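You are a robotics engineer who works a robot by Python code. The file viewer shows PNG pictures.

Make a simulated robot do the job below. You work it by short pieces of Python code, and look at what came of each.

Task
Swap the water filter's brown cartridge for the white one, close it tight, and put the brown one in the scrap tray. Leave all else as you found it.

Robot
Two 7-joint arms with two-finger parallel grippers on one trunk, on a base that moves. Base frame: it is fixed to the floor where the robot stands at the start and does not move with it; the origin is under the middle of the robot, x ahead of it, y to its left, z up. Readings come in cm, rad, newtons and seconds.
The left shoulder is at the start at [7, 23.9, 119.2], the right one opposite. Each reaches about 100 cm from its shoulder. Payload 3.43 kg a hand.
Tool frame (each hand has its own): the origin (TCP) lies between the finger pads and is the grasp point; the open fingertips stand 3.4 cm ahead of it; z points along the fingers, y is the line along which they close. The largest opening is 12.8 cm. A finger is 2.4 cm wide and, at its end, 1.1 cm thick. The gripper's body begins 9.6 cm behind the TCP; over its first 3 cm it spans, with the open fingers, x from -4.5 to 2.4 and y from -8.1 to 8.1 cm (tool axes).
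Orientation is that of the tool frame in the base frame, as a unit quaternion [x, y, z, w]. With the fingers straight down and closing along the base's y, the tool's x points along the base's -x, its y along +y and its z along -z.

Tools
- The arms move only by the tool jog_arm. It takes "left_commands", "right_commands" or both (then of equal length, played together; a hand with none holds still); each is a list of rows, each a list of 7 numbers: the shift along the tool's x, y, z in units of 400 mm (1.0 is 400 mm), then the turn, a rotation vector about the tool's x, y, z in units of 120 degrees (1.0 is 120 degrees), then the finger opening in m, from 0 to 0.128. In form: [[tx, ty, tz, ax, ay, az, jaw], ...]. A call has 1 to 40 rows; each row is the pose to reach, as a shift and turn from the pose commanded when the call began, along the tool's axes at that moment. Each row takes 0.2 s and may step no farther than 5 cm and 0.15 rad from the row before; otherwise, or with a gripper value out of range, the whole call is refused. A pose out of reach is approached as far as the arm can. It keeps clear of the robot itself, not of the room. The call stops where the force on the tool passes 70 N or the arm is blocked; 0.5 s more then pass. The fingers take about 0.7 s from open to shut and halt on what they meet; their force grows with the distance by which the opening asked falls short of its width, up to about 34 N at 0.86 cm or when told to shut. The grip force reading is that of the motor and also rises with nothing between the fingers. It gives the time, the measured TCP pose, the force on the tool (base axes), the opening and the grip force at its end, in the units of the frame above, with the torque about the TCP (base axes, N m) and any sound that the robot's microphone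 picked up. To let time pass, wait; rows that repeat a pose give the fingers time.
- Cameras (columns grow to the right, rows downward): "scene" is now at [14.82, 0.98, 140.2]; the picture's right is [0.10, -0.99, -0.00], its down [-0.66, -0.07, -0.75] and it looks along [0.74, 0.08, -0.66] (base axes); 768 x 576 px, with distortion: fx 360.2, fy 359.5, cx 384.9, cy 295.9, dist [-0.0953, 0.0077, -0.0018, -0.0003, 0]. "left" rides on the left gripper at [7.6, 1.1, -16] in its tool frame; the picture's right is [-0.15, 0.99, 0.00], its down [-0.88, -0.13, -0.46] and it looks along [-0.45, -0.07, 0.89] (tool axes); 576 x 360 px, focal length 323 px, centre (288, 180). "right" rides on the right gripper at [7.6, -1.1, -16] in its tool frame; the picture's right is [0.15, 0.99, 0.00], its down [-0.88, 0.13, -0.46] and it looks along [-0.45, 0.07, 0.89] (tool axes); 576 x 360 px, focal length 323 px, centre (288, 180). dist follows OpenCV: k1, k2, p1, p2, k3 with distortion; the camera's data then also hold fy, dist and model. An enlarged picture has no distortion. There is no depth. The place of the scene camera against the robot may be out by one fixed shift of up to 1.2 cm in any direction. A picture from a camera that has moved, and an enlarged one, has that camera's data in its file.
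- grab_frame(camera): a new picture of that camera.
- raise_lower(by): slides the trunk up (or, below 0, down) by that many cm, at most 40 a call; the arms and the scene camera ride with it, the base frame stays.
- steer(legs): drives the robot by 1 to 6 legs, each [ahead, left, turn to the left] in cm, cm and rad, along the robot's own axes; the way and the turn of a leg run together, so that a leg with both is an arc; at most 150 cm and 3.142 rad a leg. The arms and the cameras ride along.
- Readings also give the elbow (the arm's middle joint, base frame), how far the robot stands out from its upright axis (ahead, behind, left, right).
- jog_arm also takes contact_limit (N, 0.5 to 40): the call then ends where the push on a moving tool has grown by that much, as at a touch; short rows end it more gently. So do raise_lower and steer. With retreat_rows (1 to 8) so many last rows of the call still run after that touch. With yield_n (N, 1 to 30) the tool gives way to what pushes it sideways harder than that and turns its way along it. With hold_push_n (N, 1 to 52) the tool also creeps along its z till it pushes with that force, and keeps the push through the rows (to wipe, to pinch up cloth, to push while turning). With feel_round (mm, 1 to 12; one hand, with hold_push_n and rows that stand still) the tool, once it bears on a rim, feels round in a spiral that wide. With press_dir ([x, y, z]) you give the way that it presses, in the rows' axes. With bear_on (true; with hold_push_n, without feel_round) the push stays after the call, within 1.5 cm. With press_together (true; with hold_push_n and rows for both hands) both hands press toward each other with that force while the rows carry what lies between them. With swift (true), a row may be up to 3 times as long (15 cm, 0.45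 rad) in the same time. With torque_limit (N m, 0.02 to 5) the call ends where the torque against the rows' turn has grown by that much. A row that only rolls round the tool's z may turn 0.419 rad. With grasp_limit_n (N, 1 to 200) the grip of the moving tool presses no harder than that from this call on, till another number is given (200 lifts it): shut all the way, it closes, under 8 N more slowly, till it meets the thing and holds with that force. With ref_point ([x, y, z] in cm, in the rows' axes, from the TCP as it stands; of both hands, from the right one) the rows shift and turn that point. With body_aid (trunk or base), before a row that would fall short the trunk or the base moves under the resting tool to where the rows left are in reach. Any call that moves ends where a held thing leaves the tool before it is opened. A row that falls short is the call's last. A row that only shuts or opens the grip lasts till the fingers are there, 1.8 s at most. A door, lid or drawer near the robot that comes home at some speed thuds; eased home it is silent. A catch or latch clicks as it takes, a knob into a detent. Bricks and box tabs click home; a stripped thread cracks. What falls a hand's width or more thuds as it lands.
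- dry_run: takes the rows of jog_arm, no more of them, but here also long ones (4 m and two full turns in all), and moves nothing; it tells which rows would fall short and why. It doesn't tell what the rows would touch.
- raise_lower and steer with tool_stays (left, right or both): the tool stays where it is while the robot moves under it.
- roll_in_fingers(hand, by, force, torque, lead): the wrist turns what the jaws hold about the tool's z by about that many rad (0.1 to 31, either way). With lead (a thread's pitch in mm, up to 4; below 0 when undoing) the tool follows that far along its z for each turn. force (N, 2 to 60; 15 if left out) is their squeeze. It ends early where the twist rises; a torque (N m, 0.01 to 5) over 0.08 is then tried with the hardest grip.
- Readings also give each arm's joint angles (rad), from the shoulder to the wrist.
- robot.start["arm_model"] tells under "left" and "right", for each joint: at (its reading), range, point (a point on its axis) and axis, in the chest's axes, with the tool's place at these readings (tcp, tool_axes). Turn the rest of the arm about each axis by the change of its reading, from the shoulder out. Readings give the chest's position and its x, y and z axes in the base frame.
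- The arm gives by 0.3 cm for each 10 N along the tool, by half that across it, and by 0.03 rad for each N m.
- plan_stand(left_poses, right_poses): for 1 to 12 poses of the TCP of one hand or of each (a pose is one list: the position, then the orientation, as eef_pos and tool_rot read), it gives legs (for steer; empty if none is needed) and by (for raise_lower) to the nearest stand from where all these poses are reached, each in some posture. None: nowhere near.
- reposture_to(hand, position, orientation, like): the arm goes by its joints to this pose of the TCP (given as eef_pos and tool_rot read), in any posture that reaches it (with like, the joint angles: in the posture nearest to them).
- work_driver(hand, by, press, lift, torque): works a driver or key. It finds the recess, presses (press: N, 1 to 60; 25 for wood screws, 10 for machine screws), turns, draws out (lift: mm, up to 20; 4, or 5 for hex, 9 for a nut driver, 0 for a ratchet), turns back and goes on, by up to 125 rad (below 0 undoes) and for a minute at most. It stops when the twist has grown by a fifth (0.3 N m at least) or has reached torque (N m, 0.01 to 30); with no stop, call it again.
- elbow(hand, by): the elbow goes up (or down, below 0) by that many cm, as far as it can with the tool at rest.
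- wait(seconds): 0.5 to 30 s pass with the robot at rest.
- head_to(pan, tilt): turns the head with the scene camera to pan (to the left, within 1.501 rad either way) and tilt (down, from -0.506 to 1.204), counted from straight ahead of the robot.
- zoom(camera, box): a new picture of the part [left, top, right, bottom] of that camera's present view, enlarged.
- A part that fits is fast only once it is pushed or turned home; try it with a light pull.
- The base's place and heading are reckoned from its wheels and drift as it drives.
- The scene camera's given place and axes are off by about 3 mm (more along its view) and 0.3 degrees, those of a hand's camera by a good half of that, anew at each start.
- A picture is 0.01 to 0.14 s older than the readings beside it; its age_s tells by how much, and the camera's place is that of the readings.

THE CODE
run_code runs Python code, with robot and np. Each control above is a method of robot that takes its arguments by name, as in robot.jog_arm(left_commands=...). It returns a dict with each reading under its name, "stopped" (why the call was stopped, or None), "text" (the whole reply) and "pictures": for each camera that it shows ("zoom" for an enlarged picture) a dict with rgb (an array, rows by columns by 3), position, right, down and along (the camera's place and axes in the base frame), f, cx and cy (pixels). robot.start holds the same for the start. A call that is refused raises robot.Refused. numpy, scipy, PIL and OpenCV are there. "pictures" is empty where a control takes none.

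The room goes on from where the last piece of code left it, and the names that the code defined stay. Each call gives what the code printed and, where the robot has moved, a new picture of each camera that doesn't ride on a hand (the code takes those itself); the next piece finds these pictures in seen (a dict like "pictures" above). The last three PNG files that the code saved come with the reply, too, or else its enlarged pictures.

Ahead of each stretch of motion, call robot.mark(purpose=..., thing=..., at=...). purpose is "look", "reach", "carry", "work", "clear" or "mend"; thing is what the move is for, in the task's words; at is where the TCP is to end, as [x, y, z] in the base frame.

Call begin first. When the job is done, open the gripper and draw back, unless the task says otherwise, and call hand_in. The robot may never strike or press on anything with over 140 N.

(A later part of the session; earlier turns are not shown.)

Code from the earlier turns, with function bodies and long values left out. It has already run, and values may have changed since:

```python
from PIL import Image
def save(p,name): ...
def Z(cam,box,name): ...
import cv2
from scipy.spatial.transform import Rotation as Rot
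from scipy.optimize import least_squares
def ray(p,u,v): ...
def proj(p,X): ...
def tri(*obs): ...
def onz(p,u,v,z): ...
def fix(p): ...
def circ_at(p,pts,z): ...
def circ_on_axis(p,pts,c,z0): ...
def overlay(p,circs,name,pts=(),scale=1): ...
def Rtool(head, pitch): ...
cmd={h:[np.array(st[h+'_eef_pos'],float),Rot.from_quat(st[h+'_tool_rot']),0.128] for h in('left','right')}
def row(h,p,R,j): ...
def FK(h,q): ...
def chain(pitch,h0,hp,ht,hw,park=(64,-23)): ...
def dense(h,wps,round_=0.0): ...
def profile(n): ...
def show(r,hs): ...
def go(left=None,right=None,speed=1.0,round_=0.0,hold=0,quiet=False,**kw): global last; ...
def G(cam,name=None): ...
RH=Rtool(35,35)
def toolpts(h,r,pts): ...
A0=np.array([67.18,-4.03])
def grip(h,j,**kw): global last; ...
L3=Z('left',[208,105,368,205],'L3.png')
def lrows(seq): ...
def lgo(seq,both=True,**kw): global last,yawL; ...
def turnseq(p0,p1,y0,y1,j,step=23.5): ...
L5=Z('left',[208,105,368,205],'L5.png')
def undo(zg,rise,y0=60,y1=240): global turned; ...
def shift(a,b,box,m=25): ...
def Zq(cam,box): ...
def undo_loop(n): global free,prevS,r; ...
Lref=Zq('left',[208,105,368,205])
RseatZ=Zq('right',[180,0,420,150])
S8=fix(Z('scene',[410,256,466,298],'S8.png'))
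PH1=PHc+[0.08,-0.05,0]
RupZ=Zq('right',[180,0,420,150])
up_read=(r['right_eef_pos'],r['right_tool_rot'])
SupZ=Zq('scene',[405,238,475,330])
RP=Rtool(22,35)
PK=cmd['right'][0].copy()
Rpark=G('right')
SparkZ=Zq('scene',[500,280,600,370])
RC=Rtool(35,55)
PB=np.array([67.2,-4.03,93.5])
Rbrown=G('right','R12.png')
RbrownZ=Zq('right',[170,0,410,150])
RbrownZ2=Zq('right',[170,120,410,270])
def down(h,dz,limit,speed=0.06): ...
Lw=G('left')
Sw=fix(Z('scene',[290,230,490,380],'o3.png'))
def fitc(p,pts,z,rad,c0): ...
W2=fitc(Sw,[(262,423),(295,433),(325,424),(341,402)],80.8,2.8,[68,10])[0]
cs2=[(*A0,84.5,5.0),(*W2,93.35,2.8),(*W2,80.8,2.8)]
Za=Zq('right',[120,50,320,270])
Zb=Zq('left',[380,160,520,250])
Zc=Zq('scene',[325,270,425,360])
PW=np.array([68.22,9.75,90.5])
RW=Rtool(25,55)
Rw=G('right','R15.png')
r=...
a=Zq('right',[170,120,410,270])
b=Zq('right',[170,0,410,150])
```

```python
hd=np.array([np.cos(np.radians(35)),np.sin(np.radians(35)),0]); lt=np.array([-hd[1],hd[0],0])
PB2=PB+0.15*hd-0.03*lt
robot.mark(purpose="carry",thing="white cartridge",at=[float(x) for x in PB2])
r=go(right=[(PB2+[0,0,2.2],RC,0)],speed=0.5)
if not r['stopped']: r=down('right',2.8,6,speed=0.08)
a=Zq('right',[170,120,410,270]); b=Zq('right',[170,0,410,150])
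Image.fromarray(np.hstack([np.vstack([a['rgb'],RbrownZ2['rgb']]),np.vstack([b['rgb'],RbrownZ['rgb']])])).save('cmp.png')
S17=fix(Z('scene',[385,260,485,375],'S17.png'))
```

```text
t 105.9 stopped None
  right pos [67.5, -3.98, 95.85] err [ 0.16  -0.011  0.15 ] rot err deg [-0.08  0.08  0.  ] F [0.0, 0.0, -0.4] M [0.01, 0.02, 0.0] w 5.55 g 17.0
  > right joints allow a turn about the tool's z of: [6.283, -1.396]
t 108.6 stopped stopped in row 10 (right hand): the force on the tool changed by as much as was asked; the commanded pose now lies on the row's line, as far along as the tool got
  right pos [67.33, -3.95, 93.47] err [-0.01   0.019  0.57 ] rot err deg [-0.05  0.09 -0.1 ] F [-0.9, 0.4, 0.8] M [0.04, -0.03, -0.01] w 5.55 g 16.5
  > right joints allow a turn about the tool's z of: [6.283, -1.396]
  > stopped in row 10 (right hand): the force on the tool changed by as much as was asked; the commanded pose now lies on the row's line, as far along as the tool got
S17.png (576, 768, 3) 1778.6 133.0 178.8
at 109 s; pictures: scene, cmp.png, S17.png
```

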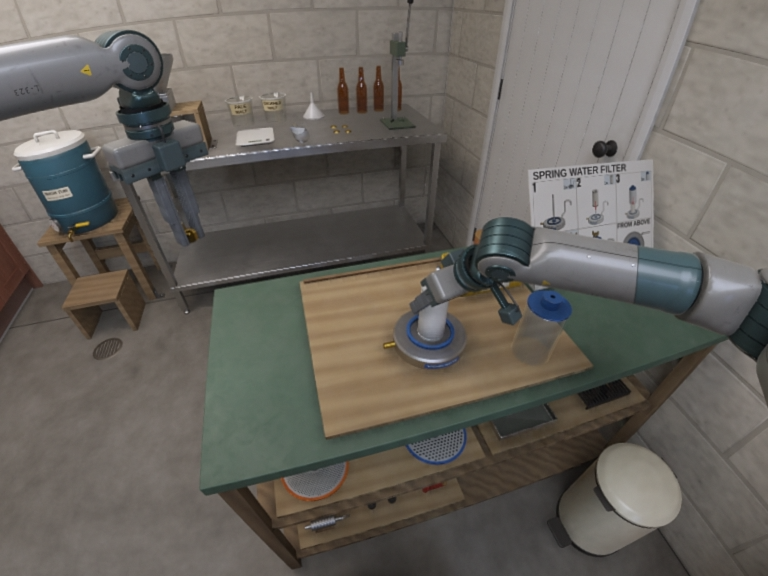

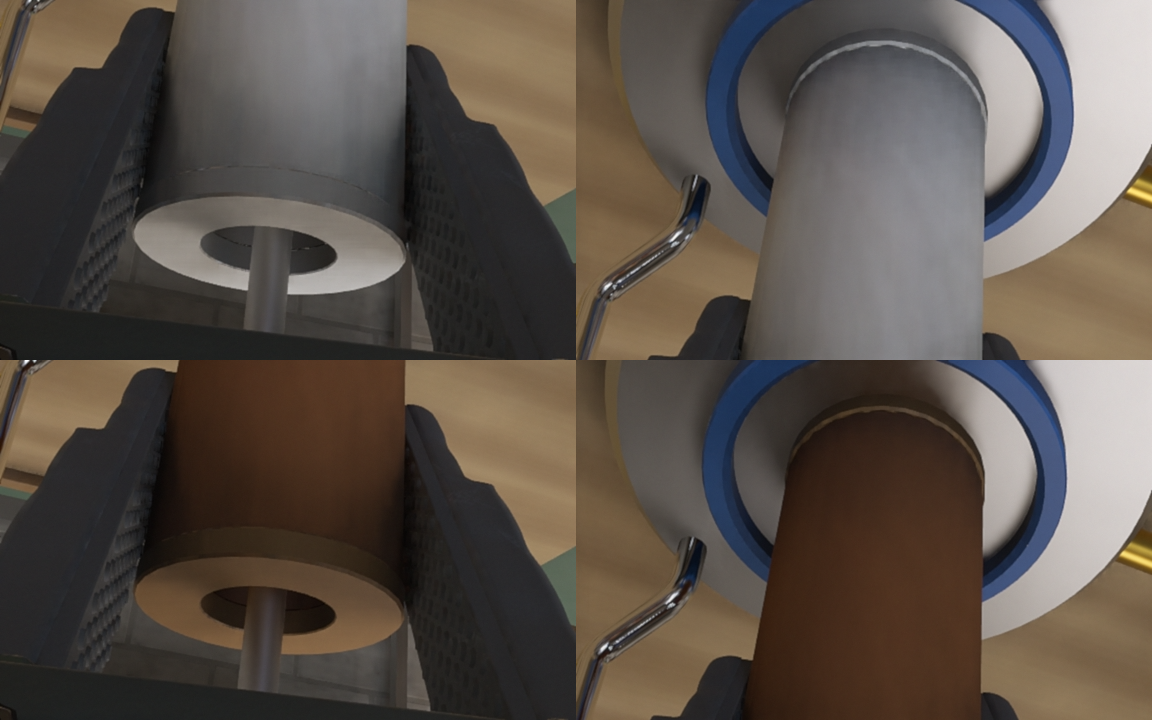

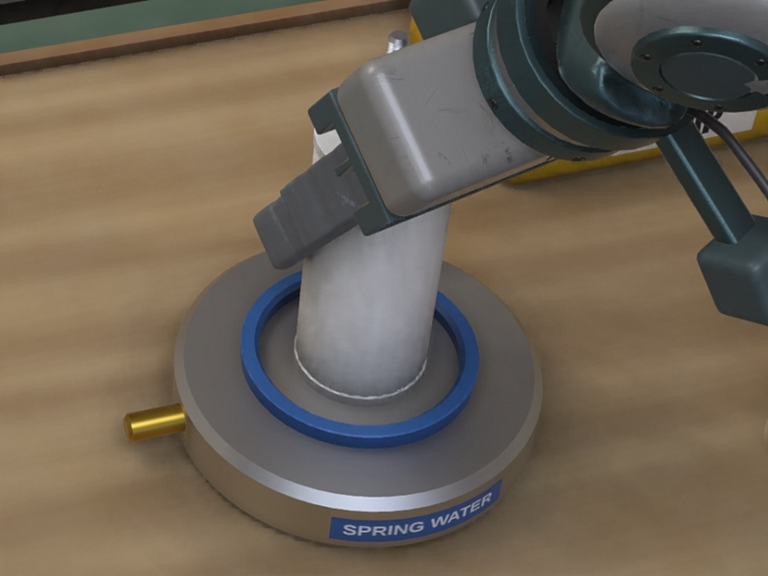

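```python
robot.mark(purpose="clear",thing="white cartridge",at=[float(x) for x in cmd['right'][0]])
r=grip('right',0.09)
Sx=Zq('scene',[500,280,600,370]); s=shift(SparkZ,Sx,(300,60,470,200)); print(s, onz(SparkZ,390,104,96.5), onz(Sx,390+s[0],104+s[1],96.5))
if s[2]>0.8 and np.abs(s[:2]).max()<12:
    robot.mark(purpose="reach",thing="filter housing",at=[float(x) for x in PK])
    r=go(right=[([62.0,-7.7,103],RC,0.10),([60.4,-28.2,101.5],Rtool(22,40),0.12),(PK+[0.08,0.05,0],RP,0.115)],speed=0.75,round_=1.0)
Rx=G('right'); Image.fromarray(np.vstack([Rx['rgb'],Rpark['rgb']])).save('cmp.png')
Sx=fix(Z('scene',[500,280,600,370],'S18.png')); print(shift(SparkZ,Sx,(300,60,470,200)),shift(SparkZ,Sx,(100,300,400,470)))
Z('scene',[385,260,485,375],'S19.png')
```

```text
t 109.4 stopped None
  left pos [61.96, 38.14, 111.11] err [-0.04  0.14  0.11] rot err deg [-0.11  0.2  -0.16] F [0.3, 0.1, -0.8] M [0.01, 0.0, 0.01] w 1.8 g 34.2
  right pos [67.27, -4.01, 93.6] err [-0.07  -0.041  0.18 ] rot err deg [-0.12  0.07 -0.24] F [-0.3, -1.1, -0.8] M [0.0, 0.0, -0.02] w 8.95 g 0.0
  > right joints allow a turn about the tool's z of: [6.283, -1.396]
[2.02  0.943 0.928] [ 66.419 -25.719  96.5  ] [ 66.423 -25.683  96.5  ]
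t 113.9 stopped None
  right pos [66.27, -25.99, 87.38] err [ 0.19 -0.04  0.05] rot err deg [-0.05 -0.02  0.34] F [0.7, -0.3, -0.3] M [-0.03, 0.02, 0.02] w 11.55 g 0.1
  > right joints allow a turn about the tool's z of: [6.283, -1.047]
S18.png (576, 768, 3) 2206.6 -659.7 99.7
[-0.134 -1.187  0.994] [-0.312 21.199  0.701]
S19.png (576, 768, 3) 1778.6 133.0 178.8
at 114 s; pictures: scene, cmp.png, S18.png, S19.png
```

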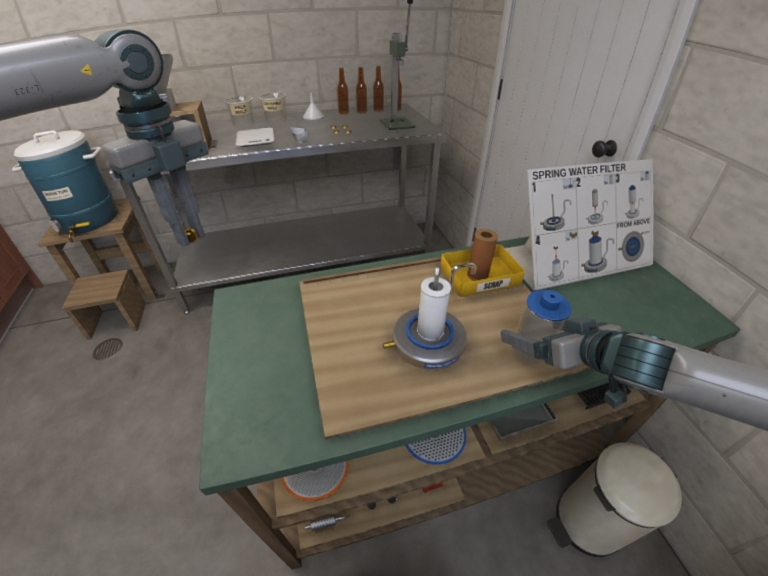

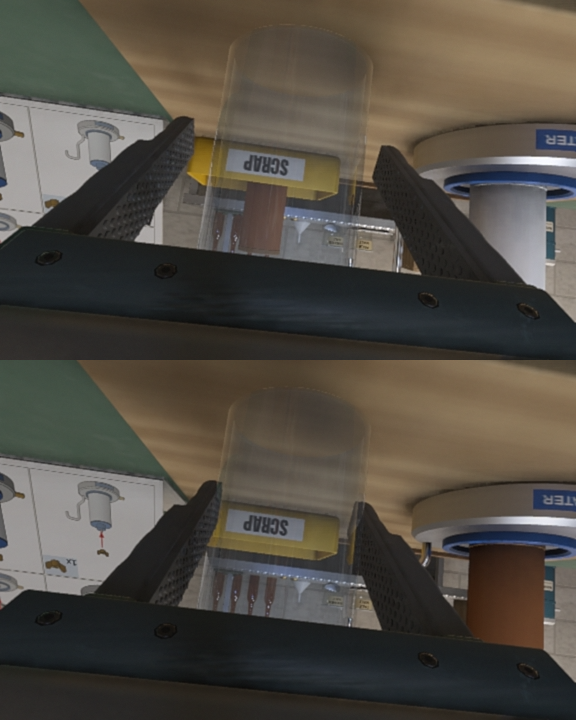

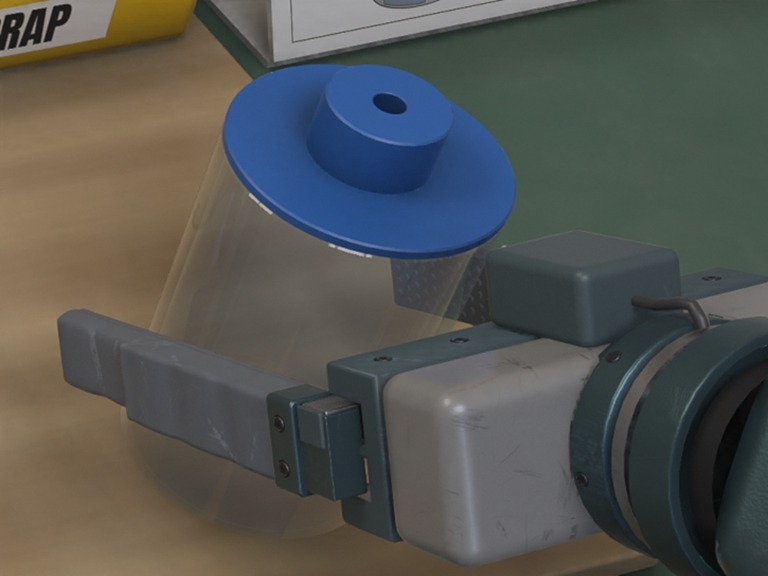

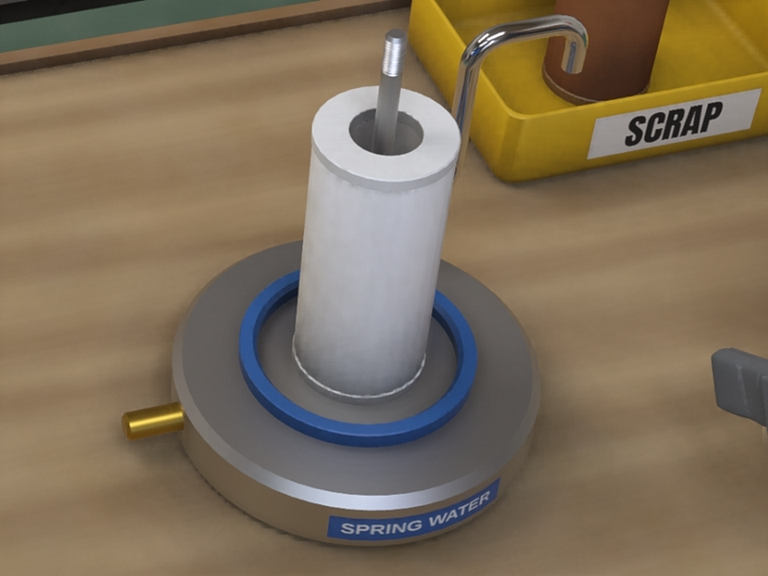

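```python
r=grip('right',0.0,grasp_limit_n=25)
PH2=PH1+0.08*hd
if 8.0<r['right_grip_width']<8.3:
    robot.mark(purpose="carry",thing="filter housing",at=[float(x) for x in PH2])
    r=go(right=[([66,-26,101],RP,0),([66.3,-16,111.5],Rtool(29,35),0),(PH2+[0,0,19.8],RH,0)],speed=0.7,round_=1.0)
G('right','R20.png'); S20=fix(Z('scene',[360,180,520,380],'S20.png'))
overlay(S20,[(*A0,103.7,4.15),(*A0,117.2,4.15),(*A0,96.45,2.8),(*A0,84.5,5)],'S20.png')
```

```text
t 115.7 stopped None
  left pos [61.93, 37.86, 111.1] err [-0.07 -0.14  0.1 ] rot err deg [-0.02  0.26 -0.16] F [-0.7, 0.8, -0.5] M [-0.02, -0.01, 0.01] w 1.8 g 34.2
  right pos [66.24, -26.03, 87.37] err [ 0.16 -0.08  0.04] rot err deg [-0.16  0.01  0.01] F [-0.3, 1.0, 0.1] M [-0.01, 0.03, -0.02] w 8.14 g 20.2
  > right joints allow a turn about the tool's z of: [6.283, -1.047]
t 119.0 stopped None
  right pos [66.9, -4.31, 110.23] err [0.167 0.006 0.156] rot err deg [-0.23 -0.3  -0.11] F [-0.2, -0.3, -2.3] M [-0.02, 0.0, 0.0] w 8.14 g 20.5
  > right joints allow a turn about the tool's z of: [6.283, -1.92]
S20.png (576, 768, 3) 1012.8 224.7 333.7
at 119 s; pictures: scene, R20.png, S20.png
```

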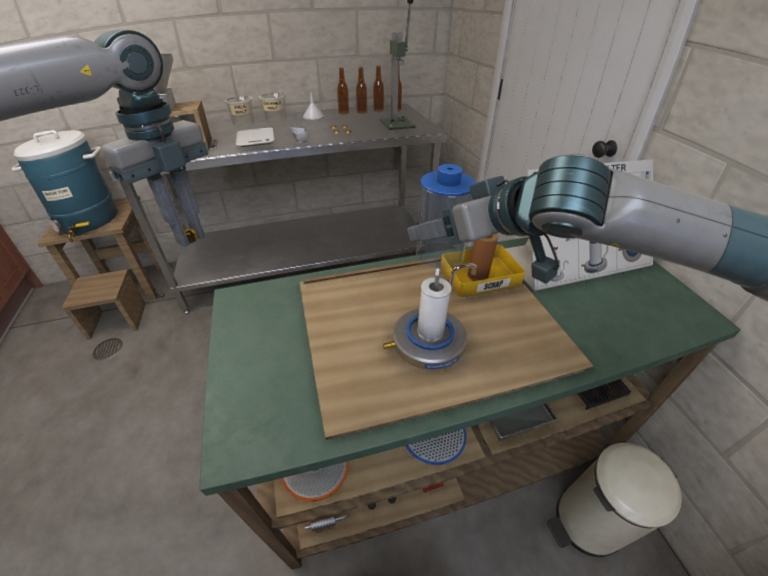

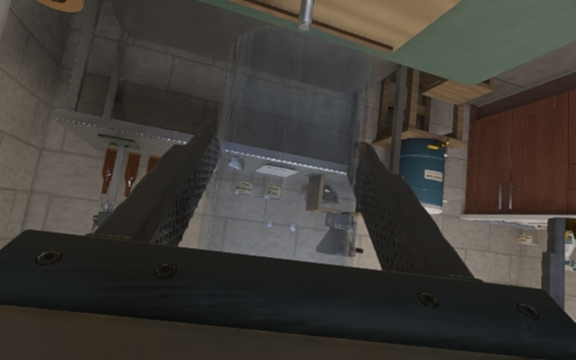

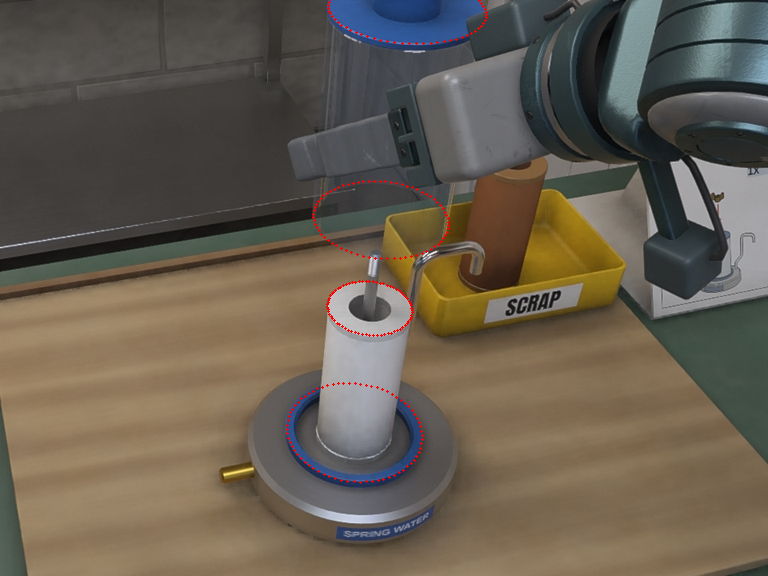

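```python
r=go(right=[(PH2+[0,0,4.8],RH,0)],speed=0.5)
print(up_read, r['right_tool_rot'])
Sx=Zq('scene',[405,238,475,330]); Rx=Zq('right',[180,0,420,150])
Image.fromarray(np.hstack([Sx['rgb'][:,130:640],SupZ['rgb'][:,130:640]])).save('cmp.png')
Image.fromarray(np.vstack([Rx['rgb'],RupZ['rgb']])).save('cmp2.png')
print('lid',shift(SupZ,Sx,(300,50,440,180)),'tray',shift(SupZ,Sx,(520,40,735,110)),Sx['f'],Sx['position'],SupZ['position'])
```

```text
t 121.1 stopped None
  right pos [66.6, -4.31, 95.31] err [-0.133  0.006  0.236] rot err deg [-0.15 -0.38  0.02] F [0.2, -0.1, -1.0] M [0.05, -0.02, 0.02] w 8.14 g 20.7
  > right joints allow a turn about the tool's z of: [6.283, -1.571]
([66.79, -4.3, 95.16], [-0.266, 0.847, 0.139, 0.438]) [-0.268, 0.845, 0.137, 0.443]
lid [-0.369  7.13   0.983] tray [-25.     7.     0.51] 2233.8 [ 14.75   0.24 140.02] [ 14.75   0.24 139.86]
at 121 s; pictures: scene, cmp.png, cmp2.png
```

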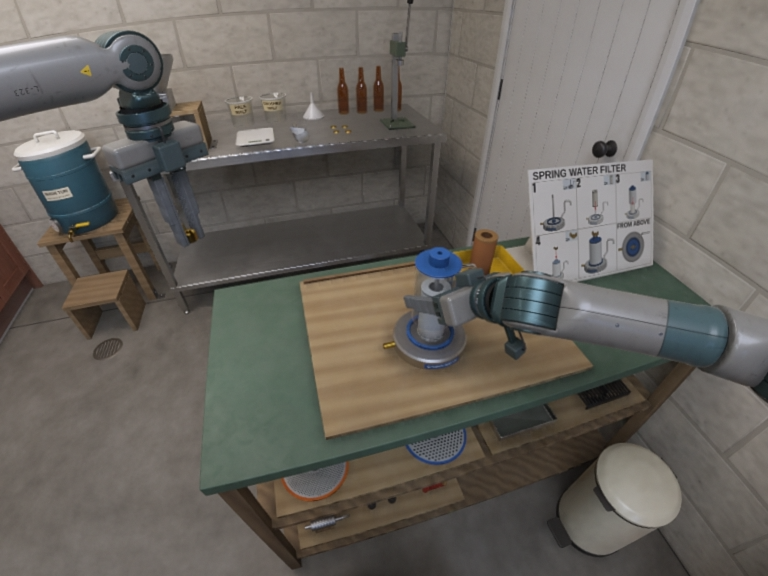

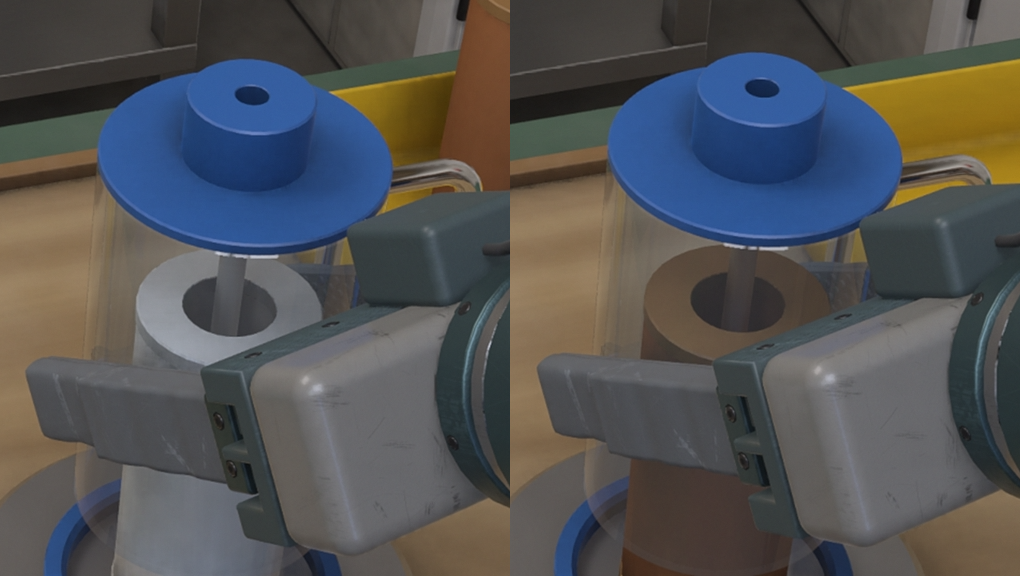

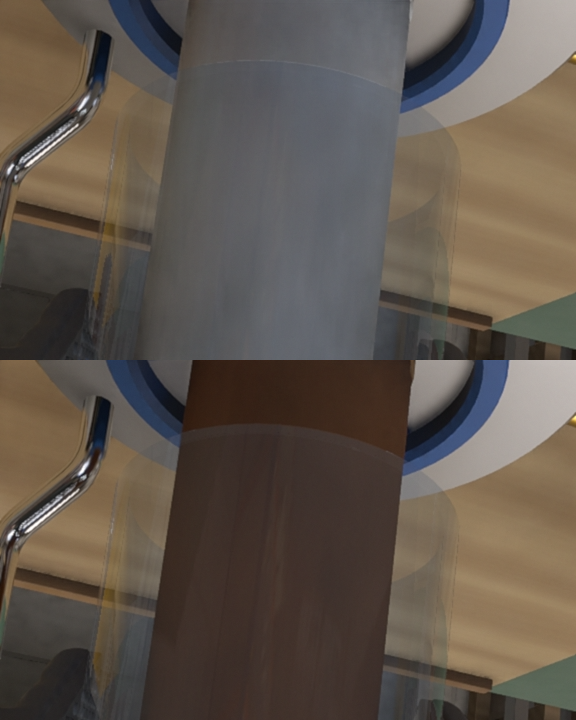

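```python
def camM(p): return np.stack([p['right'],p['down'],p['along']],1)
def carry(pa,pb,X): return pb['position']+camM(pb)@np.linalg.solve(camM(pa),np.array(X)-pa['position'])
for nm,pb in(('up',RupZ),('now',Rx)):
    print(nm,pb['position'],pb['along'],carry(RseatZ,pb,[*A0,97.2])-[*A0,97.2],carry(RseatZ,pb,[*A0,99.5])-[*A0,99.5],carry(RseatZ,pb,[*A0,83.8])-[*A0,83.8])
print('rod tip',onz(S8,385,157,101.0),'seat hole',onz(S8,372,244,99.4),'up hole',onz(SupZ,382,88,104.2),'now',onz(Sx,382,95.3,104.2))
print('spout',shift(SupZ,Sx,(530,150,575,190)), 'finger',shift(SupZ,Sx,(150,345,330,470)),'body',shift(SupZ,Sx,(330,340,400,510)))
print('R spout',shift(RupZ,Rx,(30,26,125,170)),'R rail',shift(RupZ,Rx,(470,280,545,333)))
```

```text
up [ 53.12 -15.16  98.14] [ 0.771  0.62  -0.145] [0.116 0.087 4.741] [0.118 0.089 4.741] [0.107 0.078 4.743]
now [ 53.04 -15.2   98.1 ] [ 0.771  0.621 -0.138] [-0.024  0.081  4.821] [-0.042  0.083  4.82 ] [0.081 0.07  4.822]
rod tip [ 67.2    -3.986 101.   ] seat hole [67.196 -3.951 99.4  ] up hole [ 67.142  -3.93  104.2  ] now [ 67.019  -3.945 104.2  ]
spout [-6.452  4.988  0.819] finger [-1.977  3.957  0.705] body [-1.96   8.097  0.583]
R spout [ 0.166 -5.881  0.962] R rail [-0.025 -2.675  0.993]
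at 121 s; pictures: none, as the robot has not moved
```

```python
PH3=PH2+[0.09,-0.04,0]
r=go(right=[(PH3+[0,0,4.3],RH,0),(PH3+[0,0,-0.6],RH,0)],speed=0.1,contact_limit=7)
if r['stopped']: cmd['right']=[np.array([*PH3[:2],r['right_eef_pos'][2]-0.05]),RH,0]
S21=fix(Z('scene',[410,256,466,298],'S21.png'))
Rx=Zq('right',[180,0,420,150]); Image.fromarray(np.vstack([Rx['rgb'],RseatZ['rgb']])).save('cmp2.png')
```

```text
t 124.6 stopped stopped in row 14 (right hand): the force on the tool changed by as much as was asked; the commanded pose now lies on the row's line, as far along as the tool got
  right pos [67.07, -4.33, 90.41] err [0.247 0.026 0.736] rot err deg [-0.08 -0.25  0.08] F [-1.3, 1.0, -0.2] M [0.06, 0.06, -0.02] w 8.14 g 20.2
  > right joints allow a turn about the tool's z of: [4.363, -1.222]
  > stopped in row 14 (right hand): the force on the tool changed by as much as was asked; the commanded pose now lies on the row's line, as far along as the tool got
S21.png (576, 768, 3) 4442.7 -274.0 522.1
at 125 s; pictures: scene, S21.png, cmp2.png
```

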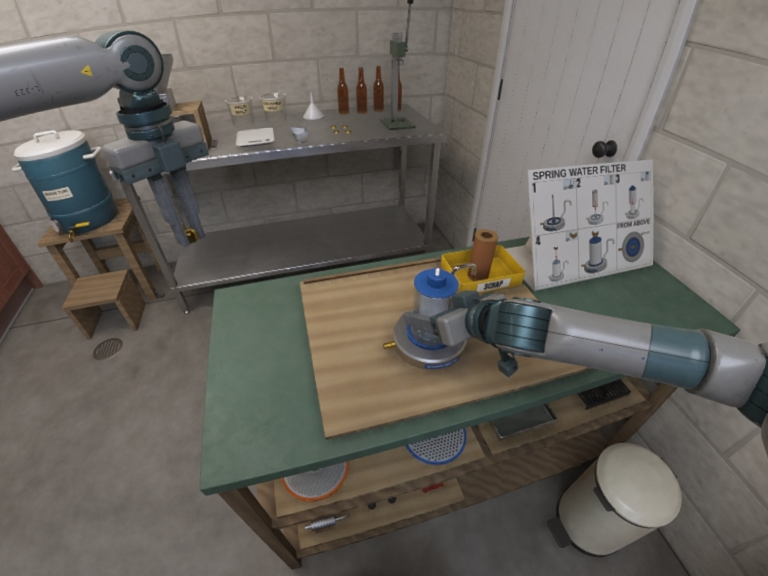

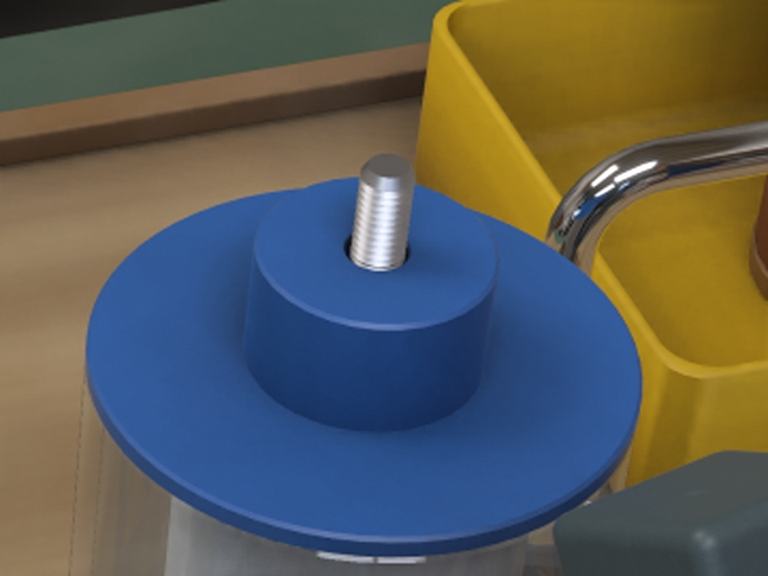

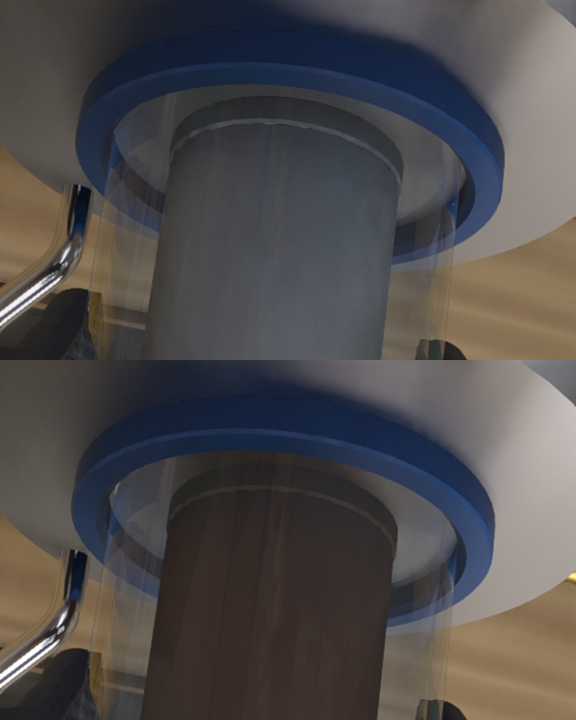

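```python
PN=np.array([67.21,-4.04])
robot.mark(purpose="carry",thing="wing nut",at=[67.21,-4.04,103.7])
r=go(left=[([*PN,110],Rtool(240,90),0),([*PN,105.4],Rtool(240,90),0)],round_=1.0,speed=0.8)
Lx=Zq('left',[208,105,368,205]); Sx=fix(Z('scene',[395,235,485,302],'S22.png'))
Image.fromarray(np.vstack([Lx['rgb'],Lref['rgb']])).save('cmp.png'); print(Lx['position'],Lref['position'])
def lidfit(p,z=97.4):
    im=p['rgb'].astype(float); b=cv2.GaussianBlur((im[...,2]-im[...,0])/(im.sum(2)+1),(0,0),0.8)
    from scipy.ndimage import map_coordinates
    pts=[]
    for t in np.linspace(0,2*np.pi,180,endpoint=False):
        rr=np.linspace(3.7,4.6,91); X=np.stack([A0[0]+rr*np.cos(t),A0[1]+rr*np.sin(t),z+0*rr],1); uv=proj(p,X)
        if uv.min()<2 or uv[:,0].max()>im.shape[1]-3 or uv[:,1].max()>im.shape[0]-3: continue
        v=map_coordinates(b,[uv[:,1],uv[:,0]],order=1)
        if v[:10].min()>0.18 and v[-10:].max()<0.1:
            k=np.argmax(v<(v[:10].mean()+v[-10:].mean())/2); pts.append(X[k,:2])
    P=np.array(pts); q=least_squares(lambda x: np.linalg.norm(P-x[:2],axis=1)-x[2],[*A0,4.15],loss='cauchy',f_scale=0.02)
    return q.x,len(P)
def nutoff(p,uv):
    # nut's top centre (17.95 below the camera) against the lid's centre
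    c,n=lidfit(p); return onz(p,*uv,p['position'][2]-18.0)[:2]-c[:2],c,n
print('L3',nutoff(L3,(291.5,189.5))); print('L5',nutoff(L5,(291.5,189.5))); print('ref',nutoff(Lref,(291.5,191))); print('now',nutoff(Lx,(291.5,191)))
```

```text
t 128.7 stopped None
  left pos [67.22, -4.1, 105.34] err [ 0.01 -0.06 -0.06] rot err deg [-0.02  0.26 -0.16] F [0.4, -0.8, -0.3] M [0.04, 0.02, -0.01] w 1.8 g 34.1
  > left joints allow a turn about the tool's z of: [5.061, -1.222]
S22.png (576, 768, 3) 3039.5 -85.1 521.3
[ 72.06   1.96 121.35] [ 72.     1.99 120.04]
L3 (array([-0.006,  0.012]), array([67.176, -4.03 ,  4.153]), 52)
L5 (array([ 0.031, -0.07 ]), array([67.303, -3.871,  4.164]), 68)
ref (array([-0.004, -0.092]), array([67.224, -3.994,  4.187]), 67)
now (array([-0.105, -0.019]), array([67.368, -4.118,  4.178]), 60)
at 129 s; pictures: scene, S22.png, cmp.png
```

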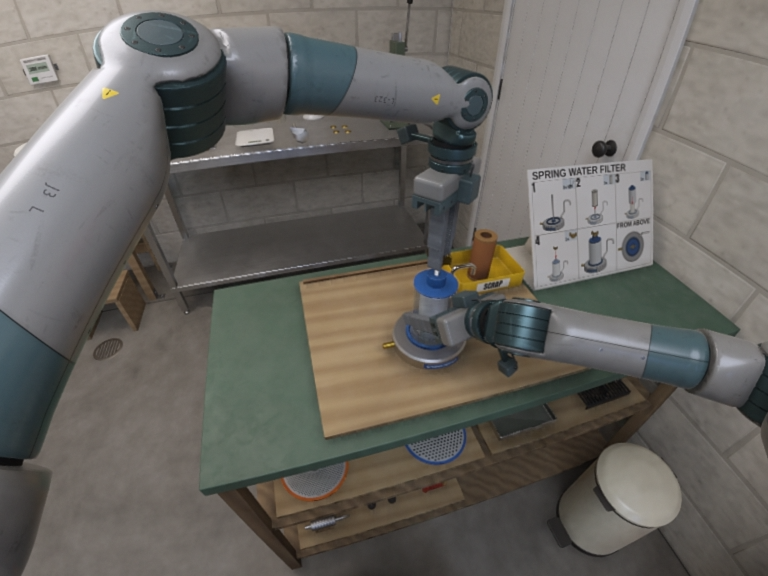

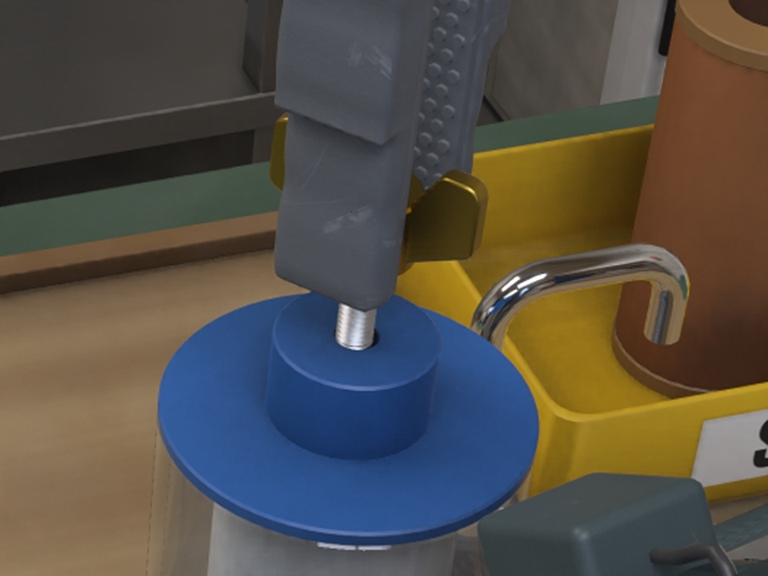

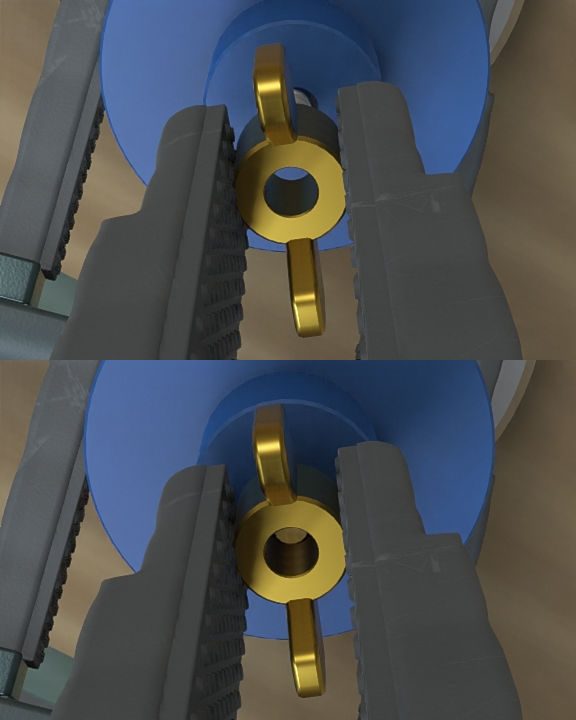

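```python
r=down('left',2.0,4,speed=0.06)
Lx=Zq('left',[208,105,368,205]); Sx=fix(Z('scene',[395,235,485,302],'S22.png'))
Image.fromarray(np.vstack([Lx['rgb'],Lref['rgb']])).save('cmp.png')
```

```text
t 131.1 stopped stopped in row 9 (left hand): the force on the tool changed by as much as was asked; the commanded pose now lies on the row's line, as far along as the tool got
  left pos [67.08, -4.03, 103.73] err [-0.13  0.01  0.33] rot err deg [-0.02  0.26 -0.16] F [-0.9, 0.9, 0.3] M [0.0, -0.03, -0.05] w 1.8 g 33.8
  > left joints allow a turn about the tool's z of: [5.061, -1.222]
  > stopped in row 9 (left hand): the force on the tool changed by as much as was asked; the commanded pose now lies on the row's line, as far along as the tool got
S22.png (576, 768, 3) 3039.5 -85.1 521.3
at 131 s; pictures: scene, S22.png, cmp.png
```

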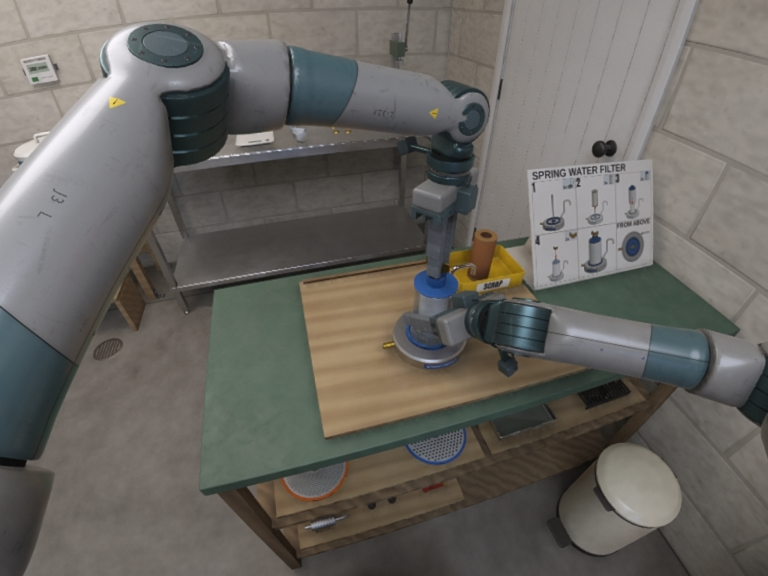

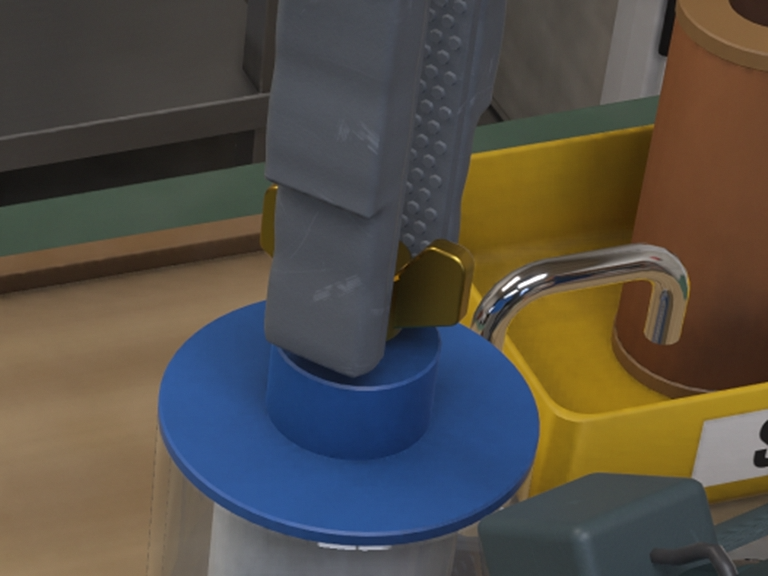

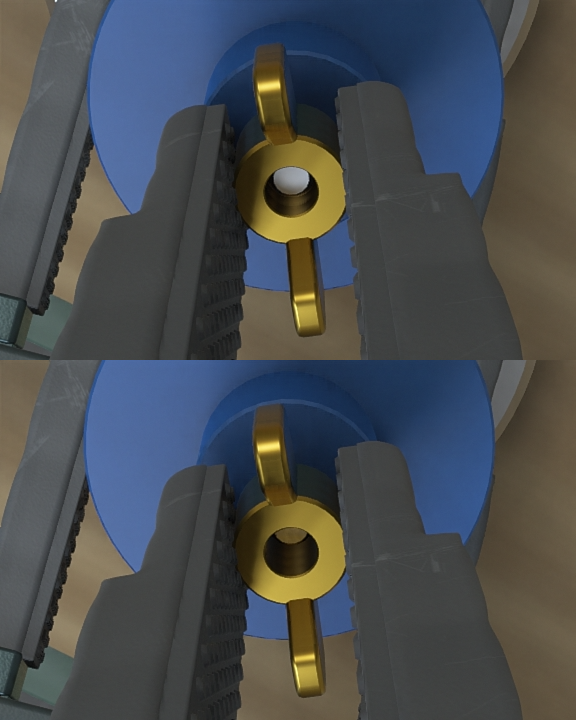

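```python
robot.mark(purpose="work",thing="wing nut",at=[67.21,-4.04,103.2])
yawL=240.0
P=lambda z: np.array([67.21,-4.05,z])
r=lgo([(P(103.48),240,0)]+turnseq(P(103.48),P(103.38),240,-30,0,step=20),torque_limit=0.3)
done=270
if not r['stopped']:
    r=lgo([(P(104.0),-30,0)])
Z('left',[208,105,368,205],'L23.png'); S23=fix(Z('scene',[410,256,466,298],'S23.png'))
```

```text
t 134.9 stopped None
  left pos [67.15, -4.1, 103.64] err [-0.06 -0.05  0.26] rot err deg [-0.17 -0.19  0.2 ] F [1.7, -0.7, 3.0] M [0.0, 0.02, 0.04] w 1.8 g 34.2
  right pos [66.74, -4.38, 90.43] err [-0.083 -0.024  0.07 ] rot err deg [-0.18 -0.28  0.03] F [-1.8, 0.4, 0.3] M [-0.04, -0.02, -0.02] w 8.14 g 20.5
  > left joints allow a turn about the tool's z of: [0.349, -5.934]
t 135.5 stopped None
  left pos [67.15, -4.1, 103.64] err [-0.06 -0.05 -0.36] rot err deg [-0.14 -0.08  0.09] F [1.0, -0.8, -9.9] M [-0.03, -0.06, 0.03] w 1.8 g 34.1
  right pos [66.75, -4.38, 90.43] err [-0.073 -0.024  0.07 ] rot err deg [-0.18 -0.28  0.03] F [-2.1, 0.6, 1.6] M [-0.03, 0.03, 0.03] w 8.14 g 19.9
  > left joints allow a turn about the tool's z of: [0.349, -5.934]
L23.png (360, 576, 3) 1162.6 288.0 270.0
S23.png (576, 768, 3) 4442.7 -274.0 522.1
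at 135 s; pictures: scene, L23.png, S23.png
```

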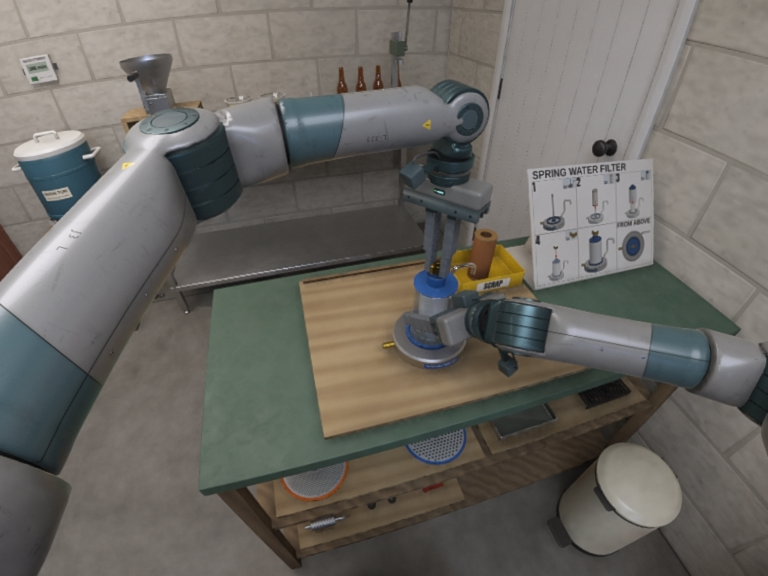

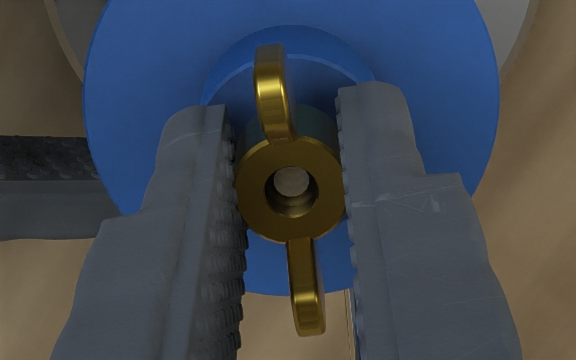

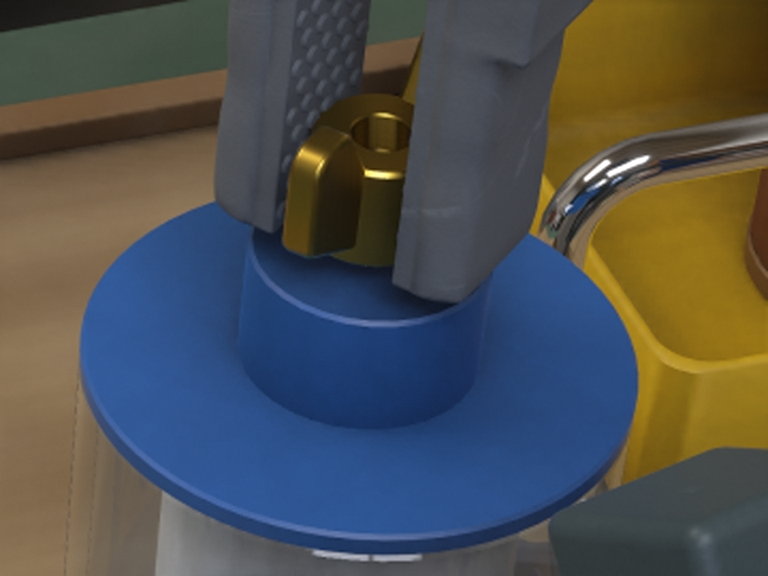

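```python
def yaw_of(r,near):
    y=Rot.from_quat(r['left_tool_rot']).apply([0,1,0]); a=np.degrees(np.arctan2(-y[0],y[1])); return a+360*np.round((near-a)/360)
def doup(step=23.5,tl=0.3):
    global done,yawL,r
    zg=max(103.73-done/360*0.125,103.25); p=cmd['left'][0].copy()
    r=robot.jog_arm(left_commands=lrows([(p,yawL,0.06)]+turnseq(p,P(zg),yawL,150,0.06)+[(P(zg),150,0)]))
    yawL=150.0; cmd['left']=[P(zg),Rtool(150,90),0]
    if r['stopped'] or abs(r['left_grip_width']-1.8)>0.12: show(r,['left']); return False
    r=lgo(turnseq(P(zg),P(zg-0.08),150,-30,0,step=step),torque_limit=tl)
    if r['stopped']:
        yawL=yaw_of(r,60); cmd['left'][1]=Rtool(yawL,90); done+=150-yawL; print('stopped at yaw',yawL,'done',done); return False
    done+=180; print('done',done); return abs(r['left_moment'][2])<0.2
for k in range(6):
    if not doup(step=23.5 if k<5 else 15): break
Z('left',[208,105,368,205],'L23.png'); S23=fix(Z('scene',[410,256,466,298],'S23.png'))
```

```text
t 142.0 stopped None
  left pos [67.14, -4.09, 103.61] err [-0.07  -0.04   0.054] rot err deg [ 0.08 -0.14 -0.02] F [1.1, 2.6, 1.0] M [0.01, 0.0, 0.01] w 1.8 g 33.9
  right pos [66.75, -4.36, 90.43] err [-0.073 -0.004  0.07 ] rot err deg [-0.21 -0.19  0.05] F [0.2, 0.1, 0.5] M [0.02, 0.06, 0.01] w 8.14 g 20.9
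  > left joints allow a turn about the tool's z of: [0.349, -5.934]
done 450
t 148.0 stopped None
  left pos [67.19, -4.15, 103.58] err [-0.02  -0.1    0.086] rot err deg [ 0.11 -0.03 -0.13] F [1.3, 2.8, 1.0] M [-0.04, -0.24, 0.05] w 1.8 g 33.6
  right pos [66.75, -4.37, 90.43] err [-0.073 -0.014  0.07 ] rot err deg [-0.24 -0.25 -0.14] F [-0.2, 0.8, 0.1] M [-0.05, 0.07, 0.0] w 8.14 g 20.1
  > left joints allow a turn about the tool's z of: [0.349, -5.934]
done 630
t 153.8 stopped None
  left pos [67.15, -4.11, 103.56] err [-0.06  -0.06   0.129] rot err deg [-0.03 -0.11 -0.13] F [-1.2, 1.8, 0.9] M [-0.05, -0.04, 0.06] w 1.8 g 34.5
  right pos [66.75, -4.38, 90.43] err [-0.073 -0.024  0.07 ] rot err deg [-0.21 -0.19  0.05] F [-0.2, -0.4, 0.3] M [-0.04, 0.04, -0.01] w 8.14 g 20.4
  > left joints allow a turn about the tool's z of: [0.349, -5.934]
done 810
t 159.6 stopped None
  left pos [67.15, -4.11, 103.52] err [-0.06  -0.06   0.151] rot err deg [ 0.08 -0.14 -0.13] F [2.5, -0.1, 0.4] M [-0.03, -0.26, 0.02] w 1.8 g 33.9
  right pos [66.75, -4.38, 90.43] err [-0.073 -0.024  0.07 ] rot err deg [-0.24 -0.25 -0.14] F [-0.2, 0.5, 0.2] M [-0.03, 0.0, -0.02] w 8.14 g 20.6
  > left joints allow a turn about the tool's z of: [0.349, -5.934]
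done 990
t 165.4 stopped None
  left pos [67.23, -4.15, 103.37] err [ 0.02  -0.1    0.064] rot err deg [-0.03 -0.11 -0.13] F [2.4, 0.2, -0.8] M [0.0, -0.01, 0.04] w 1.8 g 33.4
  right pos [66.75, -4.37, 90.43] err [-0.073 -0.014  0.07 ] rot err deg [-0.21 -0.19  0.05] F [-0.8, 1.1, 0.2] M [-0.02, 0.03, 0.04] w 8.14 g 20.6
  > left joints allow a turn about the tool's z of: [0.349, -5.934]
done 1170
t 172.2 stopped None
  left pos [67.16, -4.03, 103.24] err [-0.05   0.02  -0.004] rot err deg [-0.03 -0.11  0.09] F [0.1, 1.6, 0.0] M [-0.01, -0.01, 0.04] w 1.8 g 34.3
  right pos [66.75, -4.38, 90.43] err [-0.073 -0.024  0.07 ] rot err deg [-0.21 -0.19  0.05] F [-0.9, -0.4, -0.5] M [-0.07, 0.04, 0.01] w 8.14 g 19.9
  > left joints allow a turn about the tool's z of: [0.349, -5.934]
done 1350
L23.png (360, 576, 3) 1162.6 288.0 270.0
S23.png (576, 768, 3) 4442.7 -274.0 522.1
at 172 s; pictures: scene, L23.png, S23.png
```

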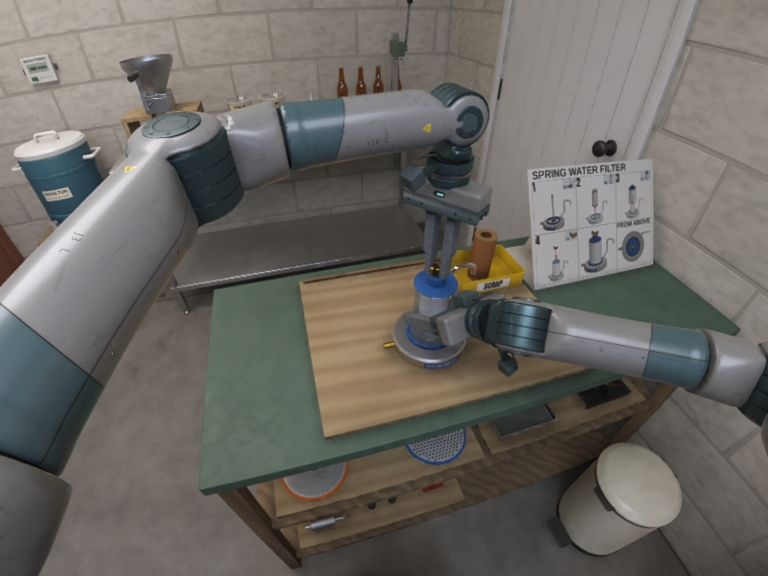

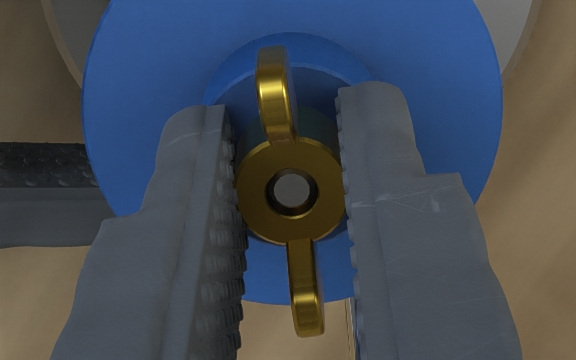

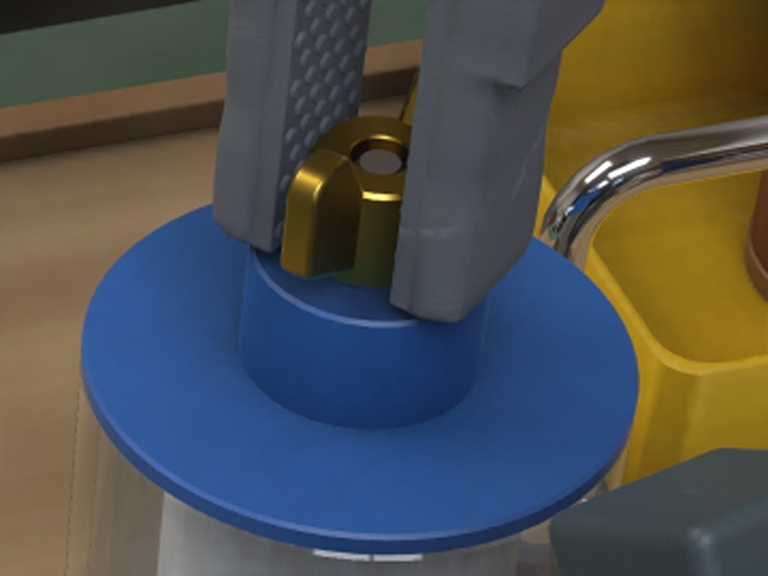

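```python
ok=doup(step=9,tl=0.35)
Z('left',[208,105,368,205],'L23.png'); S23=fix(Z('scene',[410,256,466,298],'S23.png'))
```

```text
t 179.5 stopped stopped in row 15 (left hand): the torque grew by the amount asked; the commanded pose is now the measured one
  left pos [67.18, -4.13, 103.28] err [-0.03  -0.08   0.099] rot err deg [ 0.09 -0.15 62.88] F [1.1, -0.6, -0.6] M [-0.04, -0.04, -0.17] w 1.82 g 33.8
  right pos [66.74, -4.39, 90.41] err [-0.083 -0.034  0.05 ] rot err deg [-0.08 -0.25 -0.16] F [-1.3, 1.1, -1.4] M [0.08, 0.1, 0.2] w 8.14 g 20.4
  > left joints allow a turn about the tool's z of: [1.571, -4.538]
  > stopped in row 15 (left hand): the torque grew by the amount asked; the commanded pose is now the measured one
stopped at yaw 32.88265725008466 done 1467.1173427499152
L23.png (360, 576, 3) 1162.6 288.0 270.0
S23.png (576, 768, 3) 4442.7 -274.0 522.1
at 180 s; pictures: scene, L23.png, S23.png
```

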